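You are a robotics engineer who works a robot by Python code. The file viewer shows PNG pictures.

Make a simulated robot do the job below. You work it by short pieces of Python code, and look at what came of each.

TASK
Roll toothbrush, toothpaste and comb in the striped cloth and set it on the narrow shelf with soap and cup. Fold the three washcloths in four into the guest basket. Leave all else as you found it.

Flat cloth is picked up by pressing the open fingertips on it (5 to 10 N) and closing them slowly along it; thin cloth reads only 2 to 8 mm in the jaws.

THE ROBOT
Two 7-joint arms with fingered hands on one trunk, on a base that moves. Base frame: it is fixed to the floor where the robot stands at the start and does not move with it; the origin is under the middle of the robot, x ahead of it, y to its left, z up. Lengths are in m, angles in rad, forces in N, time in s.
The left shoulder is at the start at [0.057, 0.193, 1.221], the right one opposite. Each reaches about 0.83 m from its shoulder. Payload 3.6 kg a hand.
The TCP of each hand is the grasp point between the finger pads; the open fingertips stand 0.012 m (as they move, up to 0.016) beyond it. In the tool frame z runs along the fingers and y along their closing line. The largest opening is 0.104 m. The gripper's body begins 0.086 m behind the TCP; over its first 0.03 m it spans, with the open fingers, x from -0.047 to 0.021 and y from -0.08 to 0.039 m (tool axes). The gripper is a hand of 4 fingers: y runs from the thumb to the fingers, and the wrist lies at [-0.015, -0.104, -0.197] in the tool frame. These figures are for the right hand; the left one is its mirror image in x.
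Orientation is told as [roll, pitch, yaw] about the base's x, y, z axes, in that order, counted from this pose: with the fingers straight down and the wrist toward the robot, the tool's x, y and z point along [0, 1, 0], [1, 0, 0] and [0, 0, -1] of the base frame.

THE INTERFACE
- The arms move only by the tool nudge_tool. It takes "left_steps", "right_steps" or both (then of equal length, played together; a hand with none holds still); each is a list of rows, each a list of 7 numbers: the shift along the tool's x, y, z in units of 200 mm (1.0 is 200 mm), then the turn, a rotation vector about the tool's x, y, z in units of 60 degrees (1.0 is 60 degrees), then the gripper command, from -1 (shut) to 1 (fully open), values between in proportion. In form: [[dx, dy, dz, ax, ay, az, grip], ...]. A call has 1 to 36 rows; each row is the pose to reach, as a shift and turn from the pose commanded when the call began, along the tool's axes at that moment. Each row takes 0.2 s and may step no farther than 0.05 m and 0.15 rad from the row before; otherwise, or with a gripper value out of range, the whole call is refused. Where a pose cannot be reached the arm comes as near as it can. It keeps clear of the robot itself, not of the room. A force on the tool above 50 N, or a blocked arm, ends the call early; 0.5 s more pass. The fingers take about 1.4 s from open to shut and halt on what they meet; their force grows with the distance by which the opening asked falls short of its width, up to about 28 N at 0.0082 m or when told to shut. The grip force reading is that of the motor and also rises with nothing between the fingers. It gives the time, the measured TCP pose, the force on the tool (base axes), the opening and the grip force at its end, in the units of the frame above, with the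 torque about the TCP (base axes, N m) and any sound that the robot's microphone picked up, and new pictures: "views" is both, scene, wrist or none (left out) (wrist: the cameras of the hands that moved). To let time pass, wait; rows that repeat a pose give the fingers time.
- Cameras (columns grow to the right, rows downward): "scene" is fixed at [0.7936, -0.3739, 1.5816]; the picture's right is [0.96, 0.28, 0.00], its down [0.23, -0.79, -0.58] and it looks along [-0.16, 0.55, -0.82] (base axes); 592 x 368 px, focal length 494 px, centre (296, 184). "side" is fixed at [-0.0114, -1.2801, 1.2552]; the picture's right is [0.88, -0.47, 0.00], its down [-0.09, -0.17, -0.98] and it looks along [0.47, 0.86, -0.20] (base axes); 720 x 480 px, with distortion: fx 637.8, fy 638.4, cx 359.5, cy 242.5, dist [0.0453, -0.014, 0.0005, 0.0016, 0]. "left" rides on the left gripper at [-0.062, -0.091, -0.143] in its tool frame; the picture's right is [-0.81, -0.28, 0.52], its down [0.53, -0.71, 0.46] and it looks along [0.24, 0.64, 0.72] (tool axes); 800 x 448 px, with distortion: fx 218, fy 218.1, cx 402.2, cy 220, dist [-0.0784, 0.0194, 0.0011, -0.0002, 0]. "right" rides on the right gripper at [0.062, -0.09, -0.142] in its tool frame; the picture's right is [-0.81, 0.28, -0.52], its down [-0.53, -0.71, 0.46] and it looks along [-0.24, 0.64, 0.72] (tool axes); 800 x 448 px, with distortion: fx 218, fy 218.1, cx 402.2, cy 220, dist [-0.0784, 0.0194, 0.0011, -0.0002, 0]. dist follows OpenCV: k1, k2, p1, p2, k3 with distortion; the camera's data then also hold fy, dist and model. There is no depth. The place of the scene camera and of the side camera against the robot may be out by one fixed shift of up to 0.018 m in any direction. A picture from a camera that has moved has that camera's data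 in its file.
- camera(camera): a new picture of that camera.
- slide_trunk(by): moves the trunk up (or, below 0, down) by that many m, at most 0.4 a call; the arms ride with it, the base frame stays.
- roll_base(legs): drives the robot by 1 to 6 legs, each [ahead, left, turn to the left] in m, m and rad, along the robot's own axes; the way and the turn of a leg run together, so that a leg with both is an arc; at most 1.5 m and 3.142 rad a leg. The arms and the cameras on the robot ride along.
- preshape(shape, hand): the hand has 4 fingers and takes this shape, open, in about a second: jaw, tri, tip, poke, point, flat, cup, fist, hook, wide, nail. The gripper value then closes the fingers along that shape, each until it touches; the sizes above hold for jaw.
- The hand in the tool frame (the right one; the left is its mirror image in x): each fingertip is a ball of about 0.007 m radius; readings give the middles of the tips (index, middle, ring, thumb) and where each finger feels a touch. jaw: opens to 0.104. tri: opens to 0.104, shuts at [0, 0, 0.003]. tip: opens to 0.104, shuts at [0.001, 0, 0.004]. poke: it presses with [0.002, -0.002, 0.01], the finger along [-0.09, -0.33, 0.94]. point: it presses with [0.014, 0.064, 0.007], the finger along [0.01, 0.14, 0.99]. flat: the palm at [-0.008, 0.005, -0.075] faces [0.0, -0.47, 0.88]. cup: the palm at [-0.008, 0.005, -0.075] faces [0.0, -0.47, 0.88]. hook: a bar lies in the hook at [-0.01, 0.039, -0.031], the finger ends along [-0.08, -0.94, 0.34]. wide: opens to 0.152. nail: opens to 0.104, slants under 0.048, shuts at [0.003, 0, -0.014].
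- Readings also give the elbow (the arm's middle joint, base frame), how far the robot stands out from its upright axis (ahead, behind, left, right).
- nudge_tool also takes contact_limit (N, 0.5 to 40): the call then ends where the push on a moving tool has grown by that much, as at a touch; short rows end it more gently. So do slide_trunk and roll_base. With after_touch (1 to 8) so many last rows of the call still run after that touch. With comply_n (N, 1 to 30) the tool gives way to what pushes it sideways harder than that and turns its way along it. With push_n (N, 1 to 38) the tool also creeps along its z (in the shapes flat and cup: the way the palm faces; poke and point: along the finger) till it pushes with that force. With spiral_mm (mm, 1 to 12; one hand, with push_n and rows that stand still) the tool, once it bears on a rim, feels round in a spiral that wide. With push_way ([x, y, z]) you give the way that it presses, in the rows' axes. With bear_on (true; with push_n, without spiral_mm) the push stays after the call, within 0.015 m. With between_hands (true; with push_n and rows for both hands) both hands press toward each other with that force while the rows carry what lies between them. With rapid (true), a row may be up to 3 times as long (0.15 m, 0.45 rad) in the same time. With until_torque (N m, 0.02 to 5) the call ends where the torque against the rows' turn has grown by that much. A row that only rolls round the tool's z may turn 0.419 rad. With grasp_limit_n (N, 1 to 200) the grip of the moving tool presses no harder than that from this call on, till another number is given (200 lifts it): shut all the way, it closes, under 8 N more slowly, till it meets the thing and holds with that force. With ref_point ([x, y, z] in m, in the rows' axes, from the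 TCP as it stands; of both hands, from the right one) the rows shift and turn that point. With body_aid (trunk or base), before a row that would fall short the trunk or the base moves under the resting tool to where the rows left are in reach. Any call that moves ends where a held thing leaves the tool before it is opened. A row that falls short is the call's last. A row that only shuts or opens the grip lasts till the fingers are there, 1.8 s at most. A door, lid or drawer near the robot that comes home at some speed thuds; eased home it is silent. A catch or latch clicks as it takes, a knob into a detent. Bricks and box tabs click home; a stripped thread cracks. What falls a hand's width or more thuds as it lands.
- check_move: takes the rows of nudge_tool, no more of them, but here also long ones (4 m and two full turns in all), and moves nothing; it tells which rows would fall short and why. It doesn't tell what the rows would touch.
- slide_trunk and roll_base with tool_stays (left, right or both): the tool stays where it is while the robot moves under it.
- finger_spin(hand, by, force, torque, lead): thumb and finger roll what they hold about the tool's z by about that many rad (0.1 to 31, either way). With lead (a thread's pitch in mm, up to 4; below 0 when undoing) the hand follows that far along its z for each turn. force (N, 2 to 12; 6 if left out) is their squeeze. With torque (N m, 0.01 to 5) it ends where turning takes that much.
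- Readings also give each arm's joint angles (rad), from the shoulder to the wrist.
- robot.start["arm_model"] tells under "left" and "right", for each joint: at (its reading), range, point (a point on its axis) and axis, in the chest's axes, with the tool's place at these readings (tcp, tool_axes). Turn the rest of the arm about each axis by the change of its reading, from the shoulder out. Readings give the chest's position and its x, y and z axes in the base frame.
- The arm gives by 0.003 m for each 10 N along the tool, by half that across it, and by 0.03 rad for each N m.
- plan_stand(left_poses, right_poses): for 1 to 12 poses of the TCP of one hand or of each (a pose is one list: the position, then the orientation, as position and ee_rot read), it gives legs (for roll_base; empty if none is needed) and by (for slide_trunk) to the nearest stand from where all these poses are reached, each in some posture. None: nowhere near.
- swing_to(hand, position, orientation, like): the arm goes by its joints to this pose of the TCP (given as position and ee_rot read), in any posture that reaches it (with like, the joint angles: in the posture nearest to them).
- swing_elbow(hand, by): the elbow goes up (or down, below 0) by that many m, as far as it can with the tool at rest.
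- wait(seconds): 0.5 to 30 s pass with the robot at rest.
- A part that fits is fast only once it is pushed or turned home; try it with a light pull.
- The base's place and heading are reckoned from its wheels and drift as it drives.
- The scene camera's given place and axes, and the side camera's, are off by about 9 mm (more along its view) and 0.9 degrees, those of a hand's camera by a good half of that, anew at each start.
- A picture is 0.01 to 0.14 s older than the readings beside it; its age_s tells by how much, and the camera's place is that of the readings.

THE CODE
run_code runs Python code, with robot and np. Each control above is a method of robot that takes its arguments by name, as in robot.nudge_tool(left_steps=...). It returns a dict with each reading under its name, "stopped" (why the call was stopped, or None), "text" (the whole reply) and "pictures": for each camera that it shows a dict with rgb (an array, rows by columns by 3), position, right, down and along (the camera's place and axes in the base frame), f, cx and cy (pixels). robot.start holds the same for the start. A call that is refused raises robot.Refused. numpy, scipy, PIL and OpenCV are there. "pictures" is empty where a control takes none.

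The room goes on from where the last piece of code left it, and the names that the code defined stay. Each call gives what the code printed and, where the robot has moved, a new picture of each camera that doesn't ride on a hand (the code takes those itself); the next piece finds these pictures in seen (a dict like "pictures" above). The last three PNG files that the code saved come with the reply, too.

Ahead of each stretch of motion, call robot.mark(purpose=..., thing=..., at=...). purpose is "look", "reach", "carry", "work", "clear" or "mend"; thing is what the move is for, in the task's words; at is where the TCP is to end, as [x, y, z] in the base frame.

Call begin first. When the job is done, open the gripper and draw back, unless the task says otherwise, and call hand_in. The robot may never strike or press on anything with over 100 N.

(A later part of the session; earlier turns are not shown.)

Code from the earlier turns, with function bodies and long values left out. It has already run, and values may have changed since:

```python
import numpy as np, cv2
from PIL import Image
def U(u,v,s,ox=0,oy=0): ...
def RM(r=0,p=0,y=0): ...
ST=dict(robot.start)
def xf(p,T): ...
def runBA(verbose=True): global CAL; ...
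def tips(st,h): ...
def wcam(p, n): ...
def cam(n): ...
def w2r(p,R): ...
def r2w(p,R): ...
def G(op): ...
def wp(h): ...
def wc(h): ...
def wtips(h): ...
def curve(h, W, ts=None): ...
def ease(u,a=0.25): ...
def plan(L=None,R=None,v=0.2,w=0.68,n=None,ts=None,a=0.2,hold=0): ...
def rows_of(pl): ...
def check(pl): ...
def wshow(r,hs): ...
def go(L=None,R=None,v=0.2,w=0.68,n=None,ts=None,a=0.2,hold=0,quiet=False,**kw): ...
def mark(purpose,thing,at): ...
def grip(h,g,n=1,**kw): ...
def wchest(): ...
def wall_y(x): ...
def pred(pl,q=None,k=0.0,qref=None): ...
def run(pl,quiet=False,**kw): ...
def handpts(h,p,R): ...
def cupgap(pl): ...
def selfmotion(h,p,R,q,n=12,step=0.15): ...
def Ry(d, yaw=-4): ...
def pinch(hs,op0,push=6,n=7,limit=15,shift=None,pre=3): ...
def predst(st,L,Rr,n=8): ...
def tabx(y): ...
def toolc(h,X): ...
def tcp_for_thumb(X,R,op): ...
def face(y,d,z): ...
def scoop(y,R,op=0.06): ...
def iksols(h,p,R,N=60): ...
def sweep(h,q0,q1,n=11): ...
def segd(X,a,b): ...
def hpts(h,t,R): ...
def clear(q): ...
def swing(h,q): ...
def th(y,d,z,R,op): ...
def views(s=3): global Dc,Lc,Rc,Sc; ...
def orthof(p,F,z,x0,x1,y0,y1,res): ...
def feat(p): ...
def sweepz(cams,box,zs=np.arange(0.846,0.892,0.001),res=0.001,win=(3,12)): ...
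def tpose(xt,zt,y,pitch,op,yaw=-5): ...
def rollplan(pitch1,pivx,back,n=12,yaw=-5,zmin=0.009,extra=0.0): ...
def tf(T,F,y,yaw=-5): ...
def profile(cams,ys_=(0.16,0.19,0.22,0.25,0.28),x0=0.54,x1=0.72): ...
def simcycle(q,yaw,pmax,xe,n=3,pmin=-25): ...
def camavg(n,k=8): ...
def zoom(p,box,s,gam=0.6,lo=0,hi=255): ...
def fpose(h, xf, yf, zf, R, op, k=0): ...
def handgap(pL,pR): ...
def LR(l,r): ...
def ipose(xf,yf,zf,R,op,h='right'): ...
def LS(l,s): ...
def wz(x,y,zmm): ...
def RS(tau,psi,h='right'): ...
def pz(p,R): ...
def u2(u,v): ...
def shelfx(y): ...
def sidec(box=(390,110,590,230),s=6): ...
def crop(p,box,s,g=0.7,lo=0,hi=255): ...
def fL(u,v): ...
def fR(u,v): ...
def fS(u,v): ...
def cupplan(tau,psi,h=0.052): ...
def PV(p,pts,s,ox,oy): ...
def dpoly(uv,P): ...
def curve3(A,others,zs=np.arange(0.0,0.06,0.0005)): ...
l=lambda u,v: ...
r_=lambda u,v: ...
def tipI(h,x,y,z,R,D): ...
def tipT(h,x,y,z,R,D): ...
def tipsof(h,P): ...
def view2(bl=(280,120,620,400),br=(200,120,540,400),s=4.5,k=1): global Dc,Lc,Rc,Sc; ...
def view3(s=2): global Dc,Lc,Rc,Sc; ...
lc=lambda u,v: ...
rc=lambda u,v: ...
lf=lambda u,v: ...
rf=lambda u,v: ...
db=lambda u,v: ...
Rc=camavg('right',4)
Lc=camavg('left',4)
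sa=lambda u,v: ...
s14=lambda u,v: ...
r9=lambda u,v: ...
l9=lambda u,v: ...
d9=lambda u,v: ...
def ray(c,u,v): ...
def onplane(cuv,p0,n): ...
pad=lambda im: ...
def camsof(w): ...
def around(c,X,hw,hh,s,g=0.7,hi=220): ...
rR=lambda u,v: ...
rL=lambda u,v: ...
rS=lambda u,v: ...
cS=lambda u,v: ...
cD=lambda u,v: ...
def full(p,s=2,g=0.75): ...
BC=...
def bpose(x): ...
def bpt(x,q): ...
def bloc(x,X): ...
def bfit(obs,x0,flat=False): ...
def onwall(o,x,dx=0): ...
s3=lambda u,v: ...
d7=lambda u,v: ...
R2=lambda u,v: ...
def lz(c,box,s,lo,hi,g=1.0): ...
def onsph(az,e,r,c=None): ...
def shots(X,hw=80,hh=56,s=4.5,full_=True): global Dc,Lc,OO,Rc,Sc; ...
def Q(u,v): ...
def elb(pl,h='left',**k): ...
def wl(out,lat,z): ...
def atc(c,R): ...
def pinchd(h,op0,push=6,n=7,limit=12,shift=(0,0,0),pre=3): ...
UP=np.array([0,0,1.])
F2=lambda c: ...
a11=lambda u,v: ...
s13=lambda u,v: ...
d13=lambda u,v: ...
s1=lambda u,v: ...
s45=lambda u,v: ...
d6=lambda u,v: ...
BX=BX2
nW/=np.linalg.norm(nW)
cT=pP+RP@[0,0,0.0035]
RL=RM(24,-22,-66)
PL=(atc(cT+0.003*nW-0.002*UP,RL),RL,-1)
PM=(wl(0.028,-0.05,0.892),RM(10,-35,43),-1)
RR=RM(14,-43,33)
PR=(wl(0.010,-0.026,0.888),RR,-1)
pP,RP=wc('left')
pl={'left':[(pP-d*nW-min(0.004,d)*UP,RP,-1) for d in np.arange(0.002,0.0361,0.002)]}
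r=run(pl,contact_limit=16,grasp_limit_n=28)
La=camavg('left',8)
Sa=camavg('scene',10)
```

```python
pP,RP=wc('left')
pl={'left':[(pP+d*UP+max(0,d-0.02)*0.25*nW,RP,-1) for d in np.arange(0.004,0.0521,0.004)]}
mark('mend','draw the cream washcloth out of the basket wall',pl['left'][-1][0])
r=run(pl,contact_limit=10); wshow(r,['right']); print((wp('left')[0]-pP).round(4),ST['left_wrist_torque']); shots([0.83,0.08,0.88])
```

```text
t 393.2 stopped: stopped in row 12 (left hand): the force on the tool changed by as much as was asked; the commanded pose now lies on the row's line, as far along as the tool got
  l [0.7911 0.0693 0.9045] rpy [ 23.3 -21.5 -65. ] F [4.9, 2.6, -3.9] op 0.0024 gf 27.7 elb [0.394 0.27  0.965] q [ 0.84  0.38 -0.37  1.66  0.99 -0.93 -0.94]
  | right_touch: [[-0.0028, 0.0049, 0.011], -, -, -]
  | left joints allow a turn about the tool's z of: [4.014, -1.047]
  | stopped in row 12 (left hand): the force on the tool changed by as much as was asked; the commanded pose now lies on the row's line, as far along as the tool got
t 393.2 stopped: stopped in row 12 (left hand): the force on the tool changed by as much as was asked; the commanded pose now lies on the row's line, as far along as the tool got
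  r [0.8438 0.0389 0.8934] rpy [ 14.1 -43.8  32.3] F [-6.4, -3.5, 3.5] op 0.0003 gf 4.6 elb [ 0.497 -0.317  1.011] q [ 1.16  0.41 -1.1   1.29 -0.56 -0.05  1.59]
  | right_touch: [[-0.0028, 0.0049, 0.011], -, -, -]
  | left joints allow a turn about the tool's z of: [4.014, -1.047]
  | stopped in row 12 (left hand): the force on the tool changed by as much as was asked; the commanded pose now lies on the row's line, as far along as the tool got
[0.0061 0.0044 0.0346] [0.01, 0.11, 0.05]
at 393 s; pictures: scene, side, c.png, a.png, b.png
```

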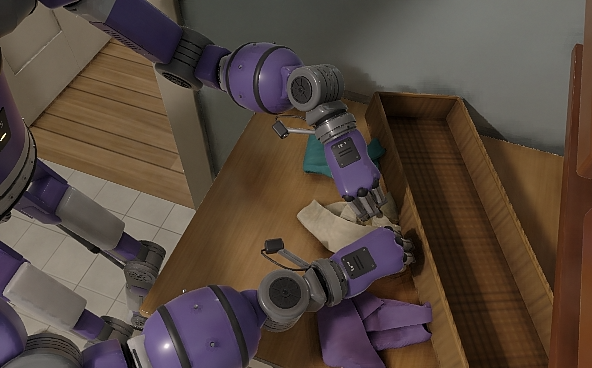

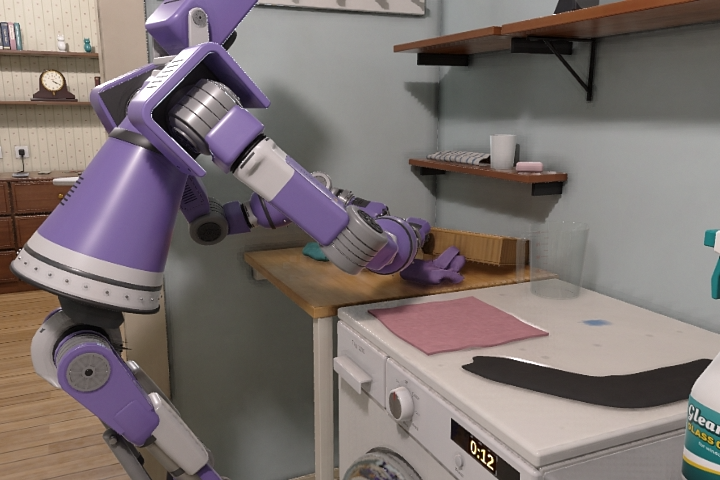

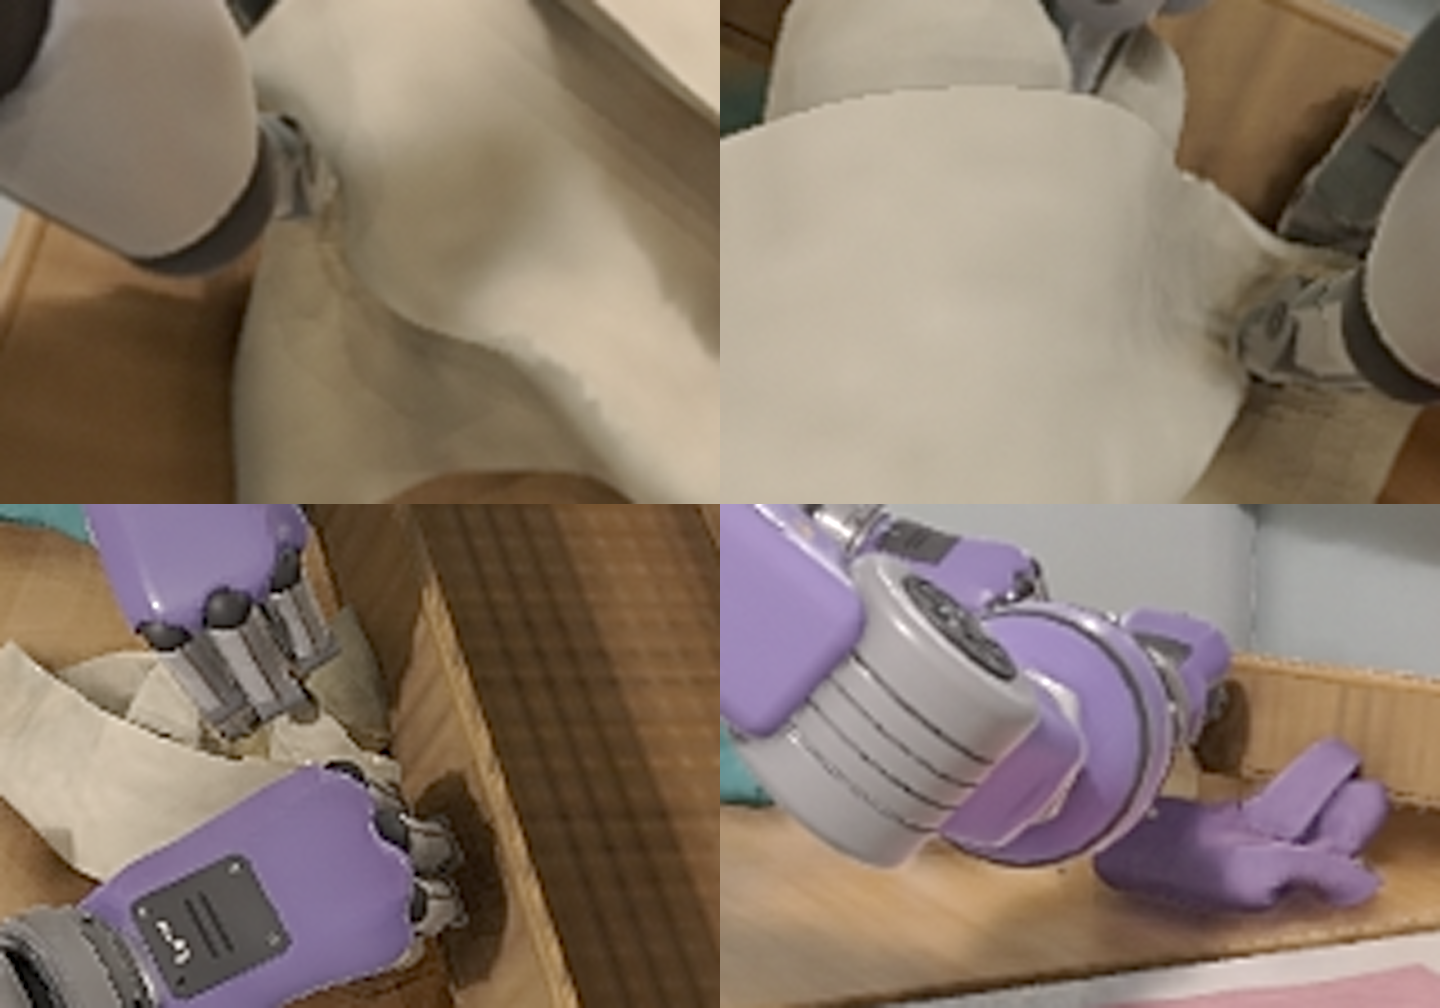

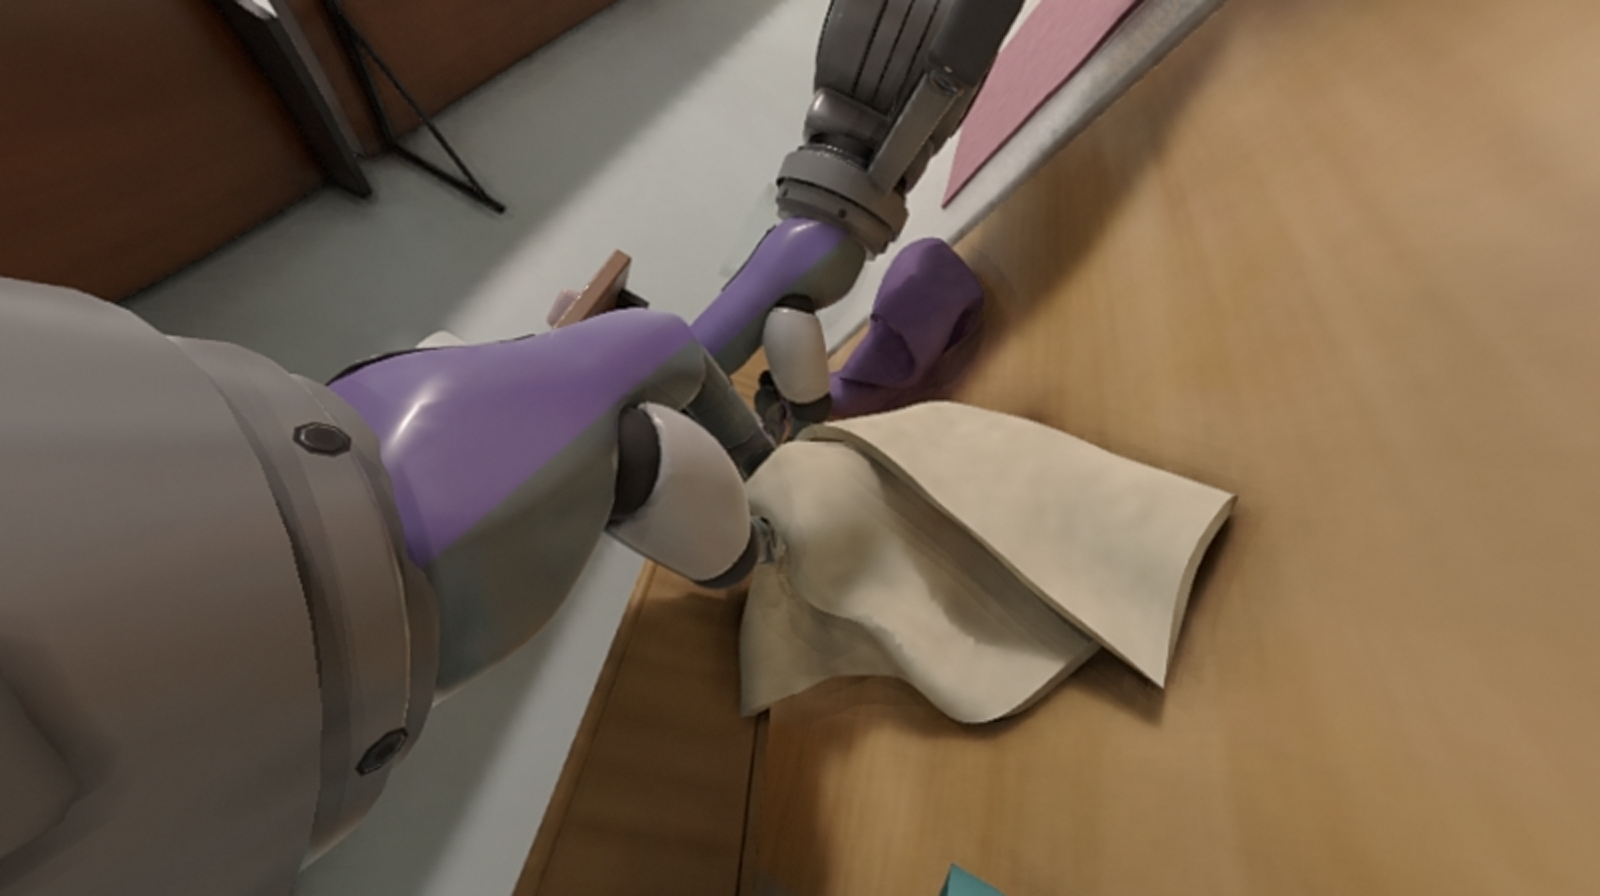

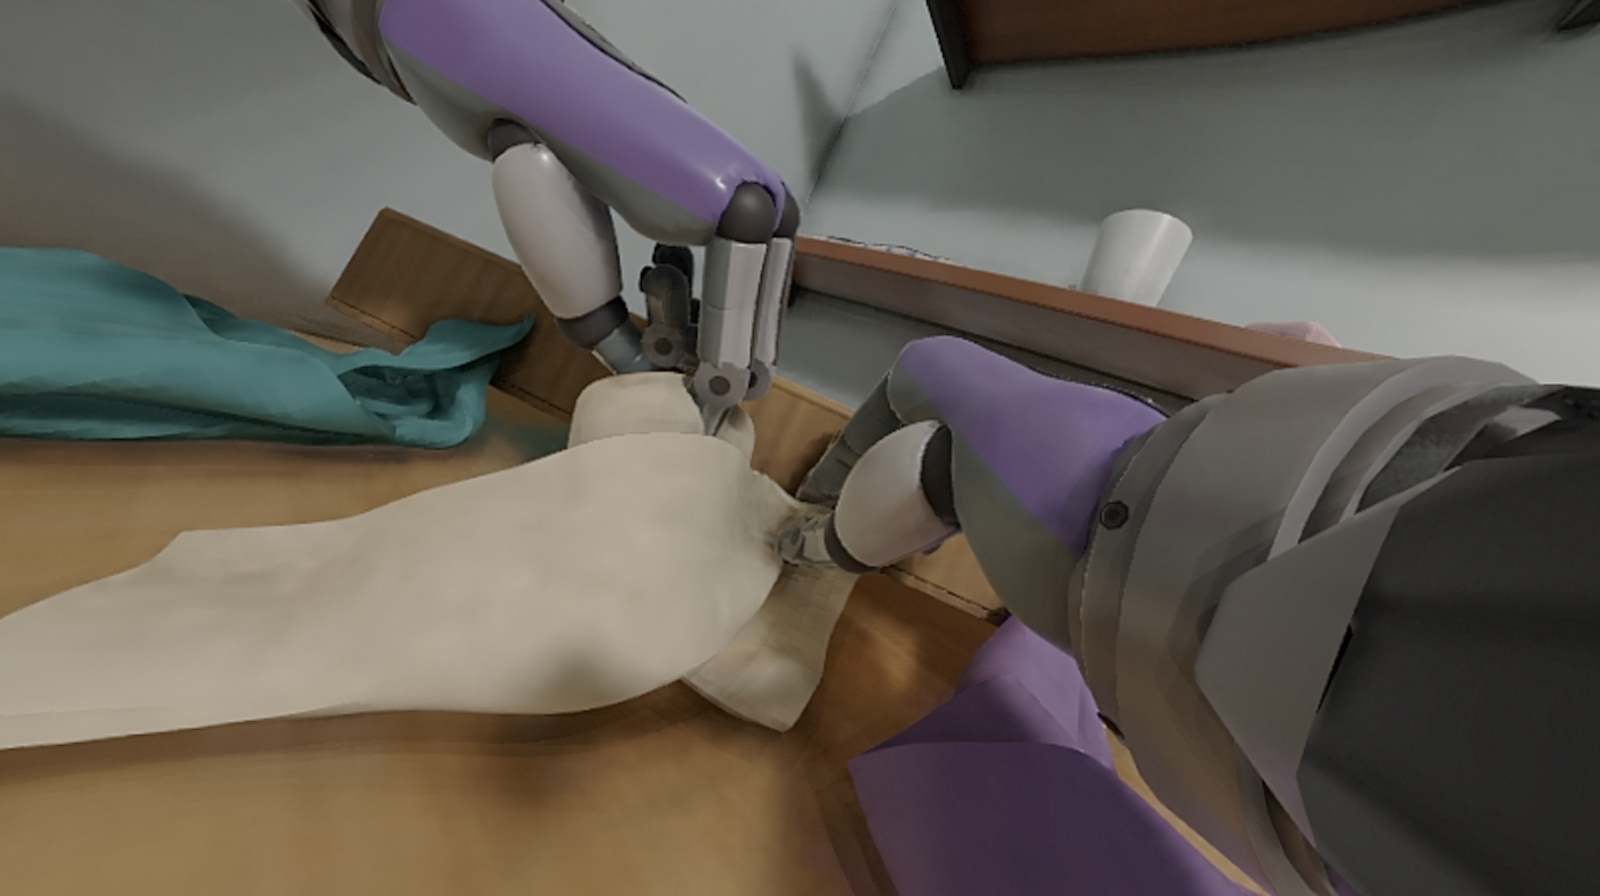

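```python
Sa=camavg('scene',6); Da=camavg('side',6)
Image.fromarray(lz(Sa,(280,80,580,368),4.5,0,200,0.8)).save('a.png')
Image.fromarray(lz(Da,(300,200,560,295),6,0,255,0.8)).save('b.png')
Ra=camavg('right',6); Image.fromarray(lz(Ra,(150,90,420,270),5.5,0,140,0.7)).save('c.png')
```

```text
at 393 s; pictures: a.png, b.png, c.png
```

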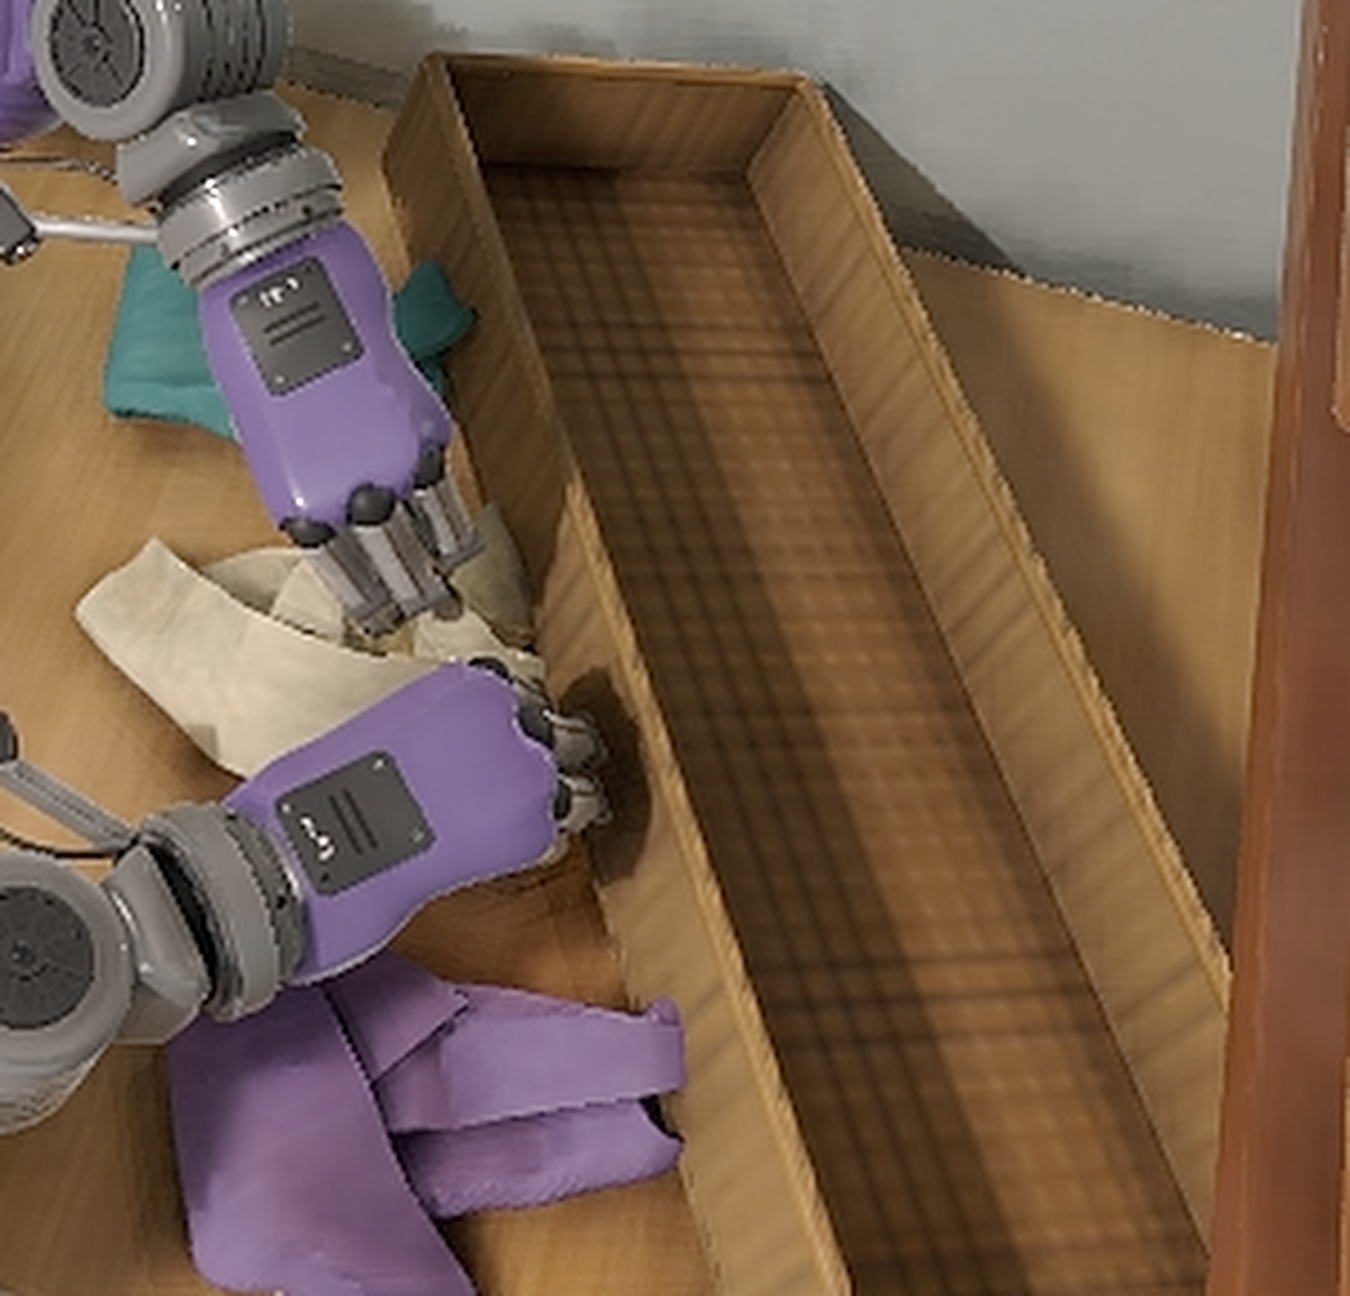

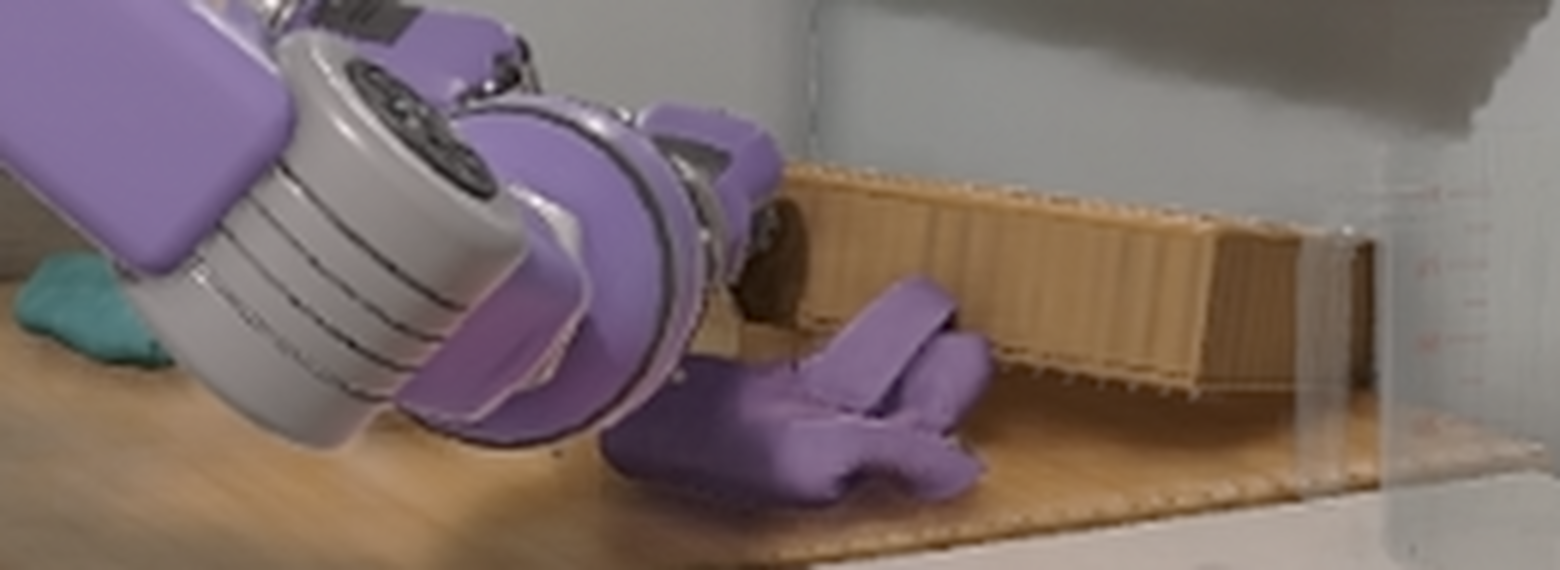

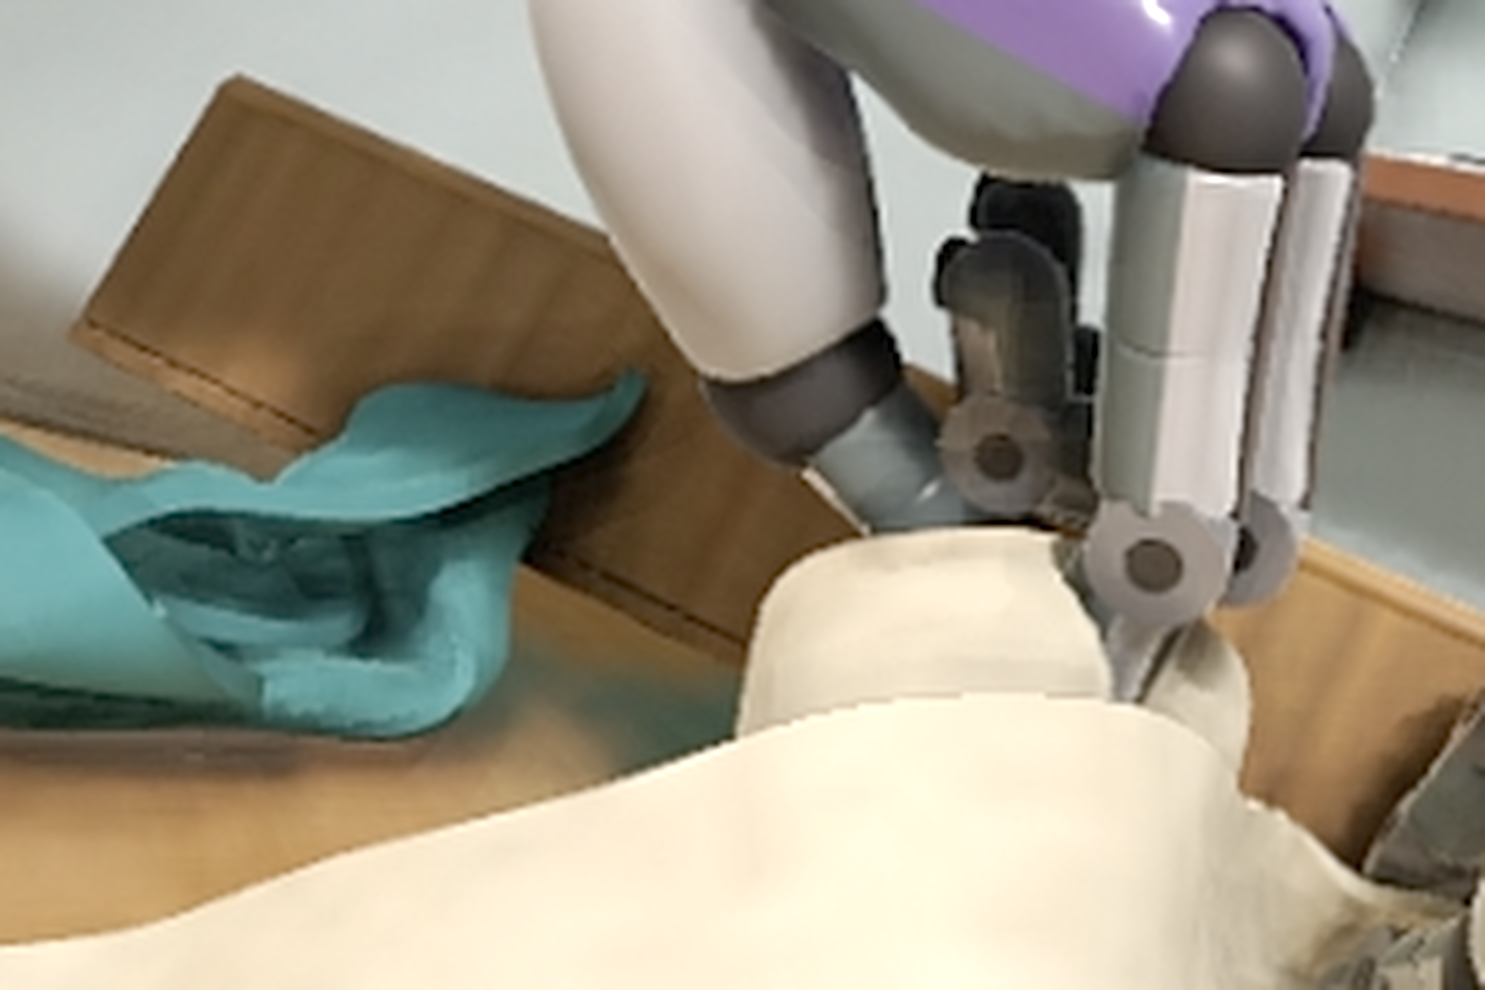

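```python
s45=lambda u,v:(Sa,)+U(u,v,4.5,280,80); d6=lambda u,v:(Da,)+U(u,v,6,300,200); r55=lambda u,v:(Ra,)+U(u,v,5.5,150,90); l2,r2=F2(Lc),F2(Rc)
obs=[(s45(436,57),'FLt',None),(s45(806,78),'BLt',None),(s45(836,1280),'FLt','FRt'),(s45(718,1280),'FLb','FRb'),(s45(385,165),'FLb',None),(s45(1215,960),'BLt','BRt'),
(d6(1212,232),'FRt',None),(d6(1195,395),'FRb',None),(d6(800,176),'FLt','FRt'),
(r55(235,82),'FLt',None),(r55(70,340),'FLb',None),(r55(700,650),'FLb','FRb'),(r55(1400,600),'FLt','FRt'),(r2(950,603),'FLb','FRb'),(l2(590,740),'FLt','FRt'),(l2(760,820),'FLb','FRb')]
BX=bfit(obs,BX)
for k in BC: print(k,bpt(BX,k).round(3))
print('left tips',bloc(BX,wtips('left')[0]).round(3),bloc(BX,wtips('left')[3]).round(3))
print('right tips',[bloc(BX,t).round(3) for t in wtips('right')])
for nm,o in [('corner',l2(743,715)),('hem',l2(740,660)),('hem',l2(745,610)),('hem',l2(753,580)),('seam',l2(752,780)),('teal spike',r55(640,375)),('teal low',r55(545,485)),('teal low',r55(525,550)),('seam',r55(650,598)),('S corner',s45(497,503)),('S',s45(528,590)),('S',s45(535,640)),('S',s45(545,660))]:
    print(nm,bloc(BX,onwall(o,BX)).round(3))
```

```text
basket [ 0.8437  0.0709  0.8822 24.6592 11.5937  0.1594] res [-1.2 -0.7 -0.6 -1.2 -0.9 -1.2 -0.   0.1 -1.3 -0.1 -0.  -1.8 -0.3  0.8
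  1.9 -0.3  0.3  0.   0.2  0.5 -0.1  1.7  2.4 -0.1  2.1 -1.9  0.7 -2.6
  3.3 -0.3]
FLt [0.748 0.31  0.945]
FRt [ 0.962 -0.158  0.943]
BLt [0.897 0.378 0.911]
BRt [ 1.111 -0.089  0.91 ]
FLb [0.737 0.304 0.883]
FRb [ 0.951 -0.163  0.882]
BLb [0.885 0.373 0.849]
BRb [ 1.099 -0.094  0.848]
left tips [-0.056  0.027  0.009] [-0.041  0.024  0.022]
right tips [array([-0.011, -0.026,  0.01 ]), array([-0.057, -0.055,  0.035]), array([-0.056, -0.073,  0.036]), array([-0.018, -0.029, -0.002])]
corner [-0.     0.074  0.011]
hem [0.    0.054 0.015]
hem [-0.     0.031  0.016]
hem [-0.     0.014  0.015]
seam [0.    0.094 0.005]
teal spike [0.    0.144 0.043]
teal low [0.    0.151 0.017]
teal low [0.    0.148 0.004]
seam [-0.     0.12   0.006]
S corner [0.    0.075 0.007]
S [0.    0.034 0.011]
S [0.    0.016 0.005]
S [-0.     0.006  0.008]
at 393 s; pictures: none, as the robot has not moved
```

```python
pP,RP=wc('left'); c_now=(wtips('left')[0]+wtips('left')[3])/2; off=pP-c_now
b0=bloc(BX,c_now); an=np.array([0.008,b0[1],0.008]); v=b0-an; r0=np.linalg.norm(v); e0=np.arctan2(v[2],-v[0]); print(b0.round(3),r0,np.degrees(e0))
es=np.linspace(e0,np.radians(62),12)[1:]
pl={'left':[(bpt(BX,an+r0*np.array([-np.cos(e),0,np.sin(e)]))+off,RP,-1) for e in es]}
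Rnow=wc('right')+(-1,); print([round(float(handgap(x,Rnow)),3) for x in pl['left']], pl['left'][-1][0].round(3))
r=run(pl,contact_limit=6); wshow(r,['right']); print((wp('left')[0]-pP).round(4),ST['left_wrist_torque']); shots([0.83,0.08,0.9])
```

```text
[-0.048  0.025  0.016] 0.05679820836827477 7.756940803954866
[0.004, 0.005, 0.006, 0.007, 0.007, 0.007, 0.006, 0.005, 0.005, 0.006, 0.004] [0.825 0.085 0.94 ]
t 395.2 stopped: stopped in row 7 (left hand): the force on the tool changed by as much as was asked; the commanded pose now lies on the row's line, as far along as the tool got
  l [0.8018 0.0726 0.9202] rpy [ 22.9 -21.  -65. ] F [1.7, -0.2, -1.6] op 0.0023 gf 28.0 elb [0.409 0.271 0.975] q [ 0.89  0.38 -0.37  1.64  1.   -0.96 -0.92]
  | right_touch: [[-0.0038, 0.0049, 0.0108], -, -, -]
  | left joints allow a turn about the tool's z of: [3.142, -1.222]
  | stopped in row 7 (left hand): the force on the tool changed by as much as was asked; the commanded pose now lies on the row's line, as far along as the tool got
t 395.2 stopped: stopped in row 7 (left hand): the force on the tool changed by as much as was asked; the commanded pose now lies on the row's line, as far along as the tool got
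  r [0.8433 0.0396 0.8964] rpy [ 14.2 -44.1  32.4] F [-1.6, -1.4, 0.1] op 0.0003 gf 7.9 elb [ 0.494 -0.311  1.016] q [ 1.16  0.41 -1.1   1.3  -0.56 -0.05  1.59]
  | right_touch: [[-0.0038, 0.0049, 0.0108], -, -, -]
  | left joints allow a turn about the tool's z of: [3.142, -1.222]
  | stopped in row 7 (left hand): the force on the tool changed by as much as was asked; the commanded pose now lies on the row's line, as far along as the tool got
[0.0107 0.0033 0.0157] [-0.02, 0.1, 0.06]
at 395 s; pictures: scene, side, c.png, a.png, b.png
```

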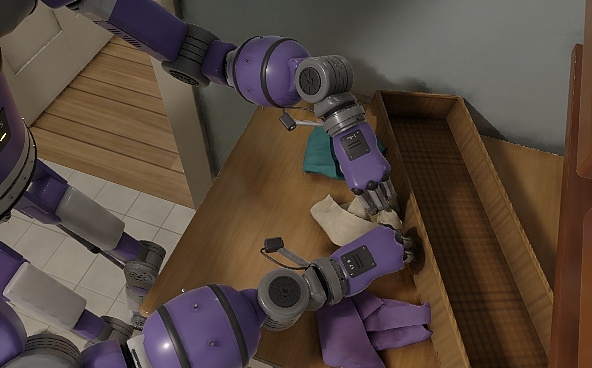

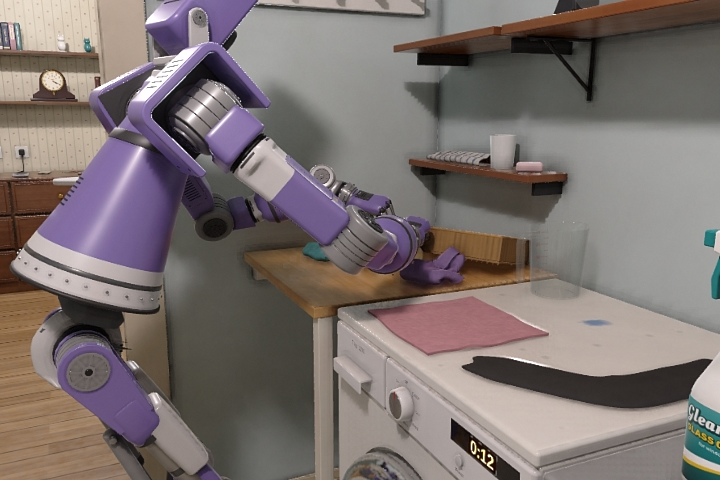

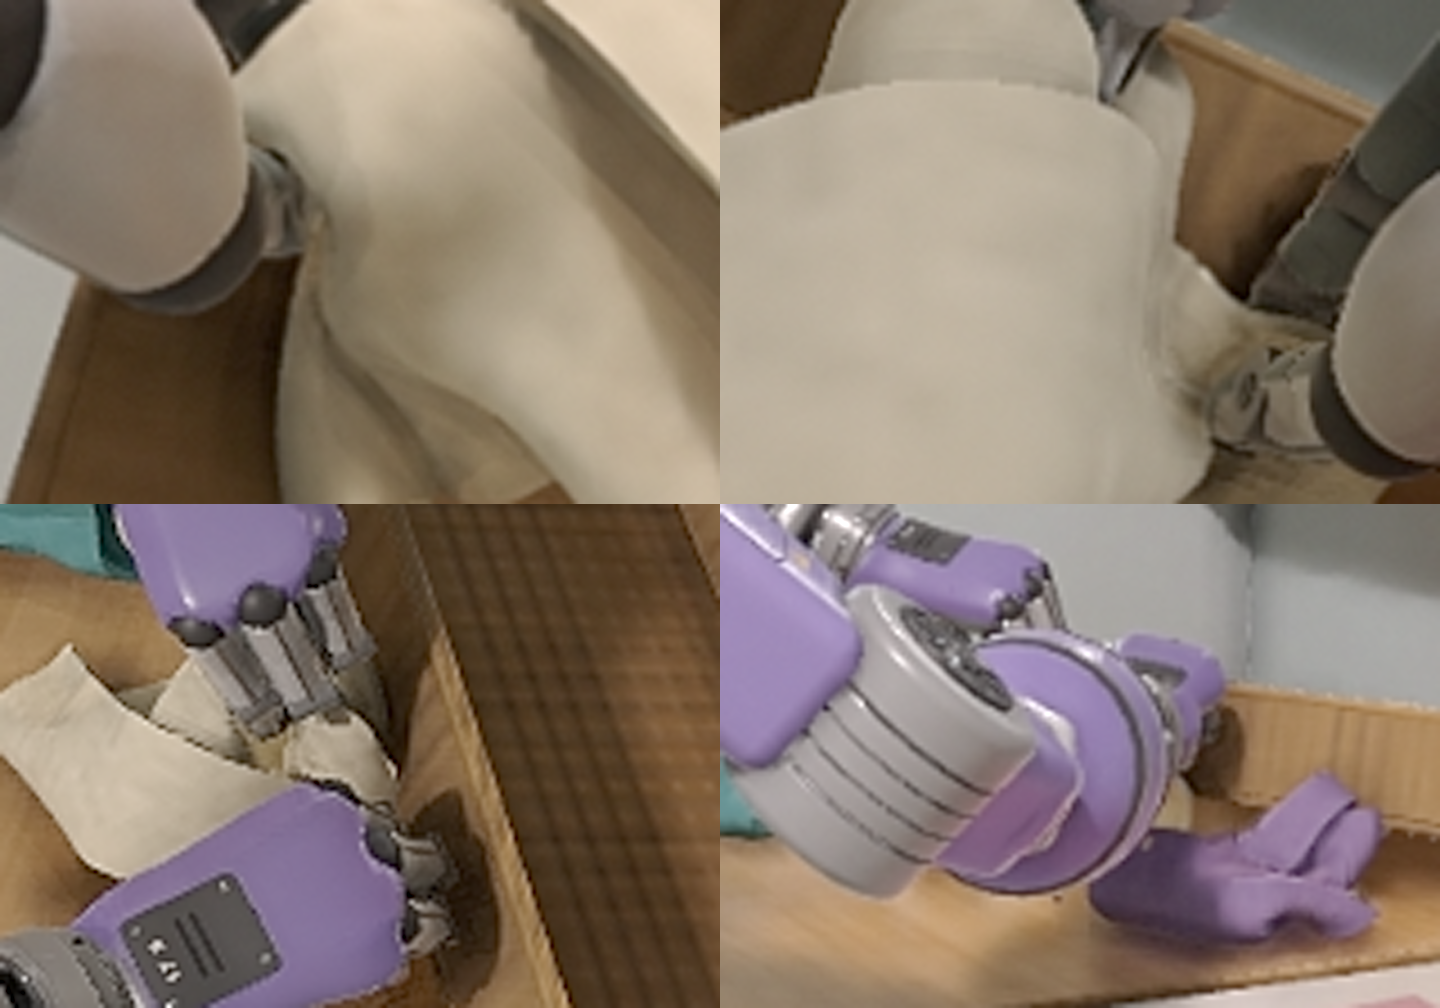

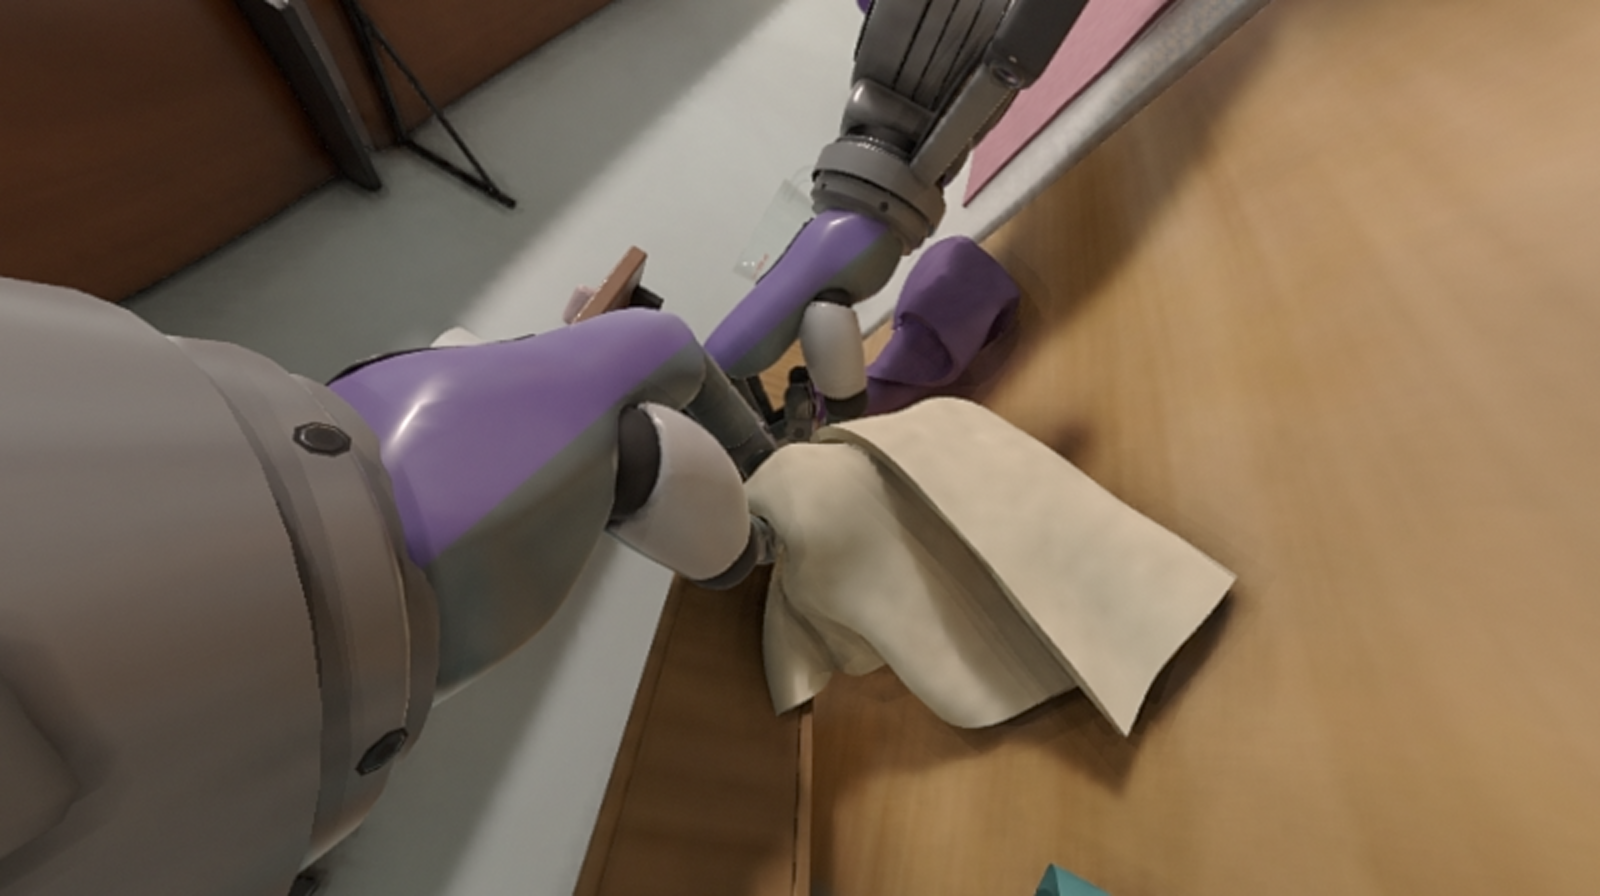

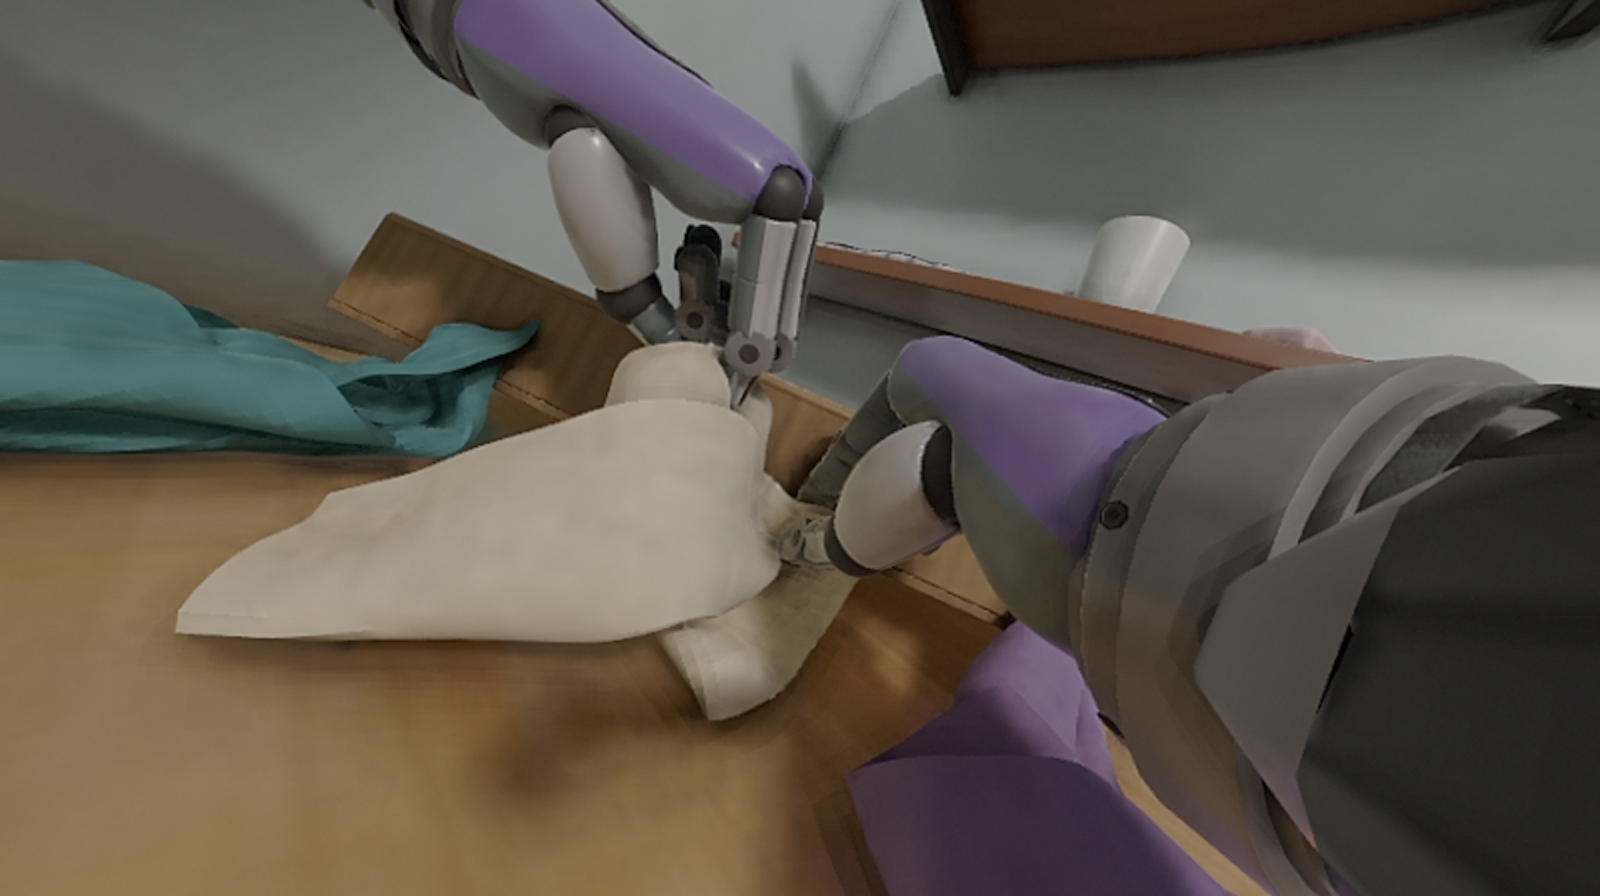

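```python
pP,RP=wc('left'); c_now=(wtips('left')[0]+wtips('left')[3])/2; off=pP-c_now
b0=bloc(BX,c_now); v=b0-an; e0=np.arctan2(v[2],-v[0]); print(b0.round(3),np.linalg.norm(v),np.degrees(e0))
es=np.linspace(e0,np.radians(66),8)[1:]
pl={'left':[(bpt(BX,an+0.057*np.array([-np.cos(e),0,np.sin(e)])+[0,0.001*i,0])+off,RP,-1) for i,e in enumerate(es)]}
r=run(pl); wshow(r,['right']); print((wp('left')[0]-pP).round(4),ST['left_wrist_torque']); shots([0.83,0.08,0.9])
```

```text
[-0.041  0.023  0.033] 0.054952492859380093 26.82244840214247
t 397.1 stopped: None
  l [0.8239 0.0935 0.9422] rpy [ 23. -21. -65.] F [-3.7, -1.7, -1.2] op 0.0026 gf 27.8 elb [0.429 0.276 0.993] q [ 0.98  0.39 -0.35  1.55  1.07 -1.   -0.96]
  | left_touch: [-, -, -, [0.0228, 0.0012, 0.0046]]
  | left joints allow a turn about the tool's z of: [2.618, -1.396]
t 397.1 stopped: None
  r [0.8433 0.0398 0.8963] rpy [ 14.2 -44.1  32.6] F [0.8, 0.6, 0.6] op 0.0003 gf 4.0 elb [ 0.493 -0.314  1.016] q [ 1.16  0.41 -1.1   1.3  -0.56 -0.05  1.59]
  | left_touch: [-, -, -, [0.0228, 0.0012, 0.0046]]
  | left joints allow a turn about the tool's z of: [2.618, -1.396]
[0.0221 0.0209 0.022 ] [0.0, 0.04, 0.05]
at 397 s; pictures: scene, side, c.png, a.png, b.png
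```

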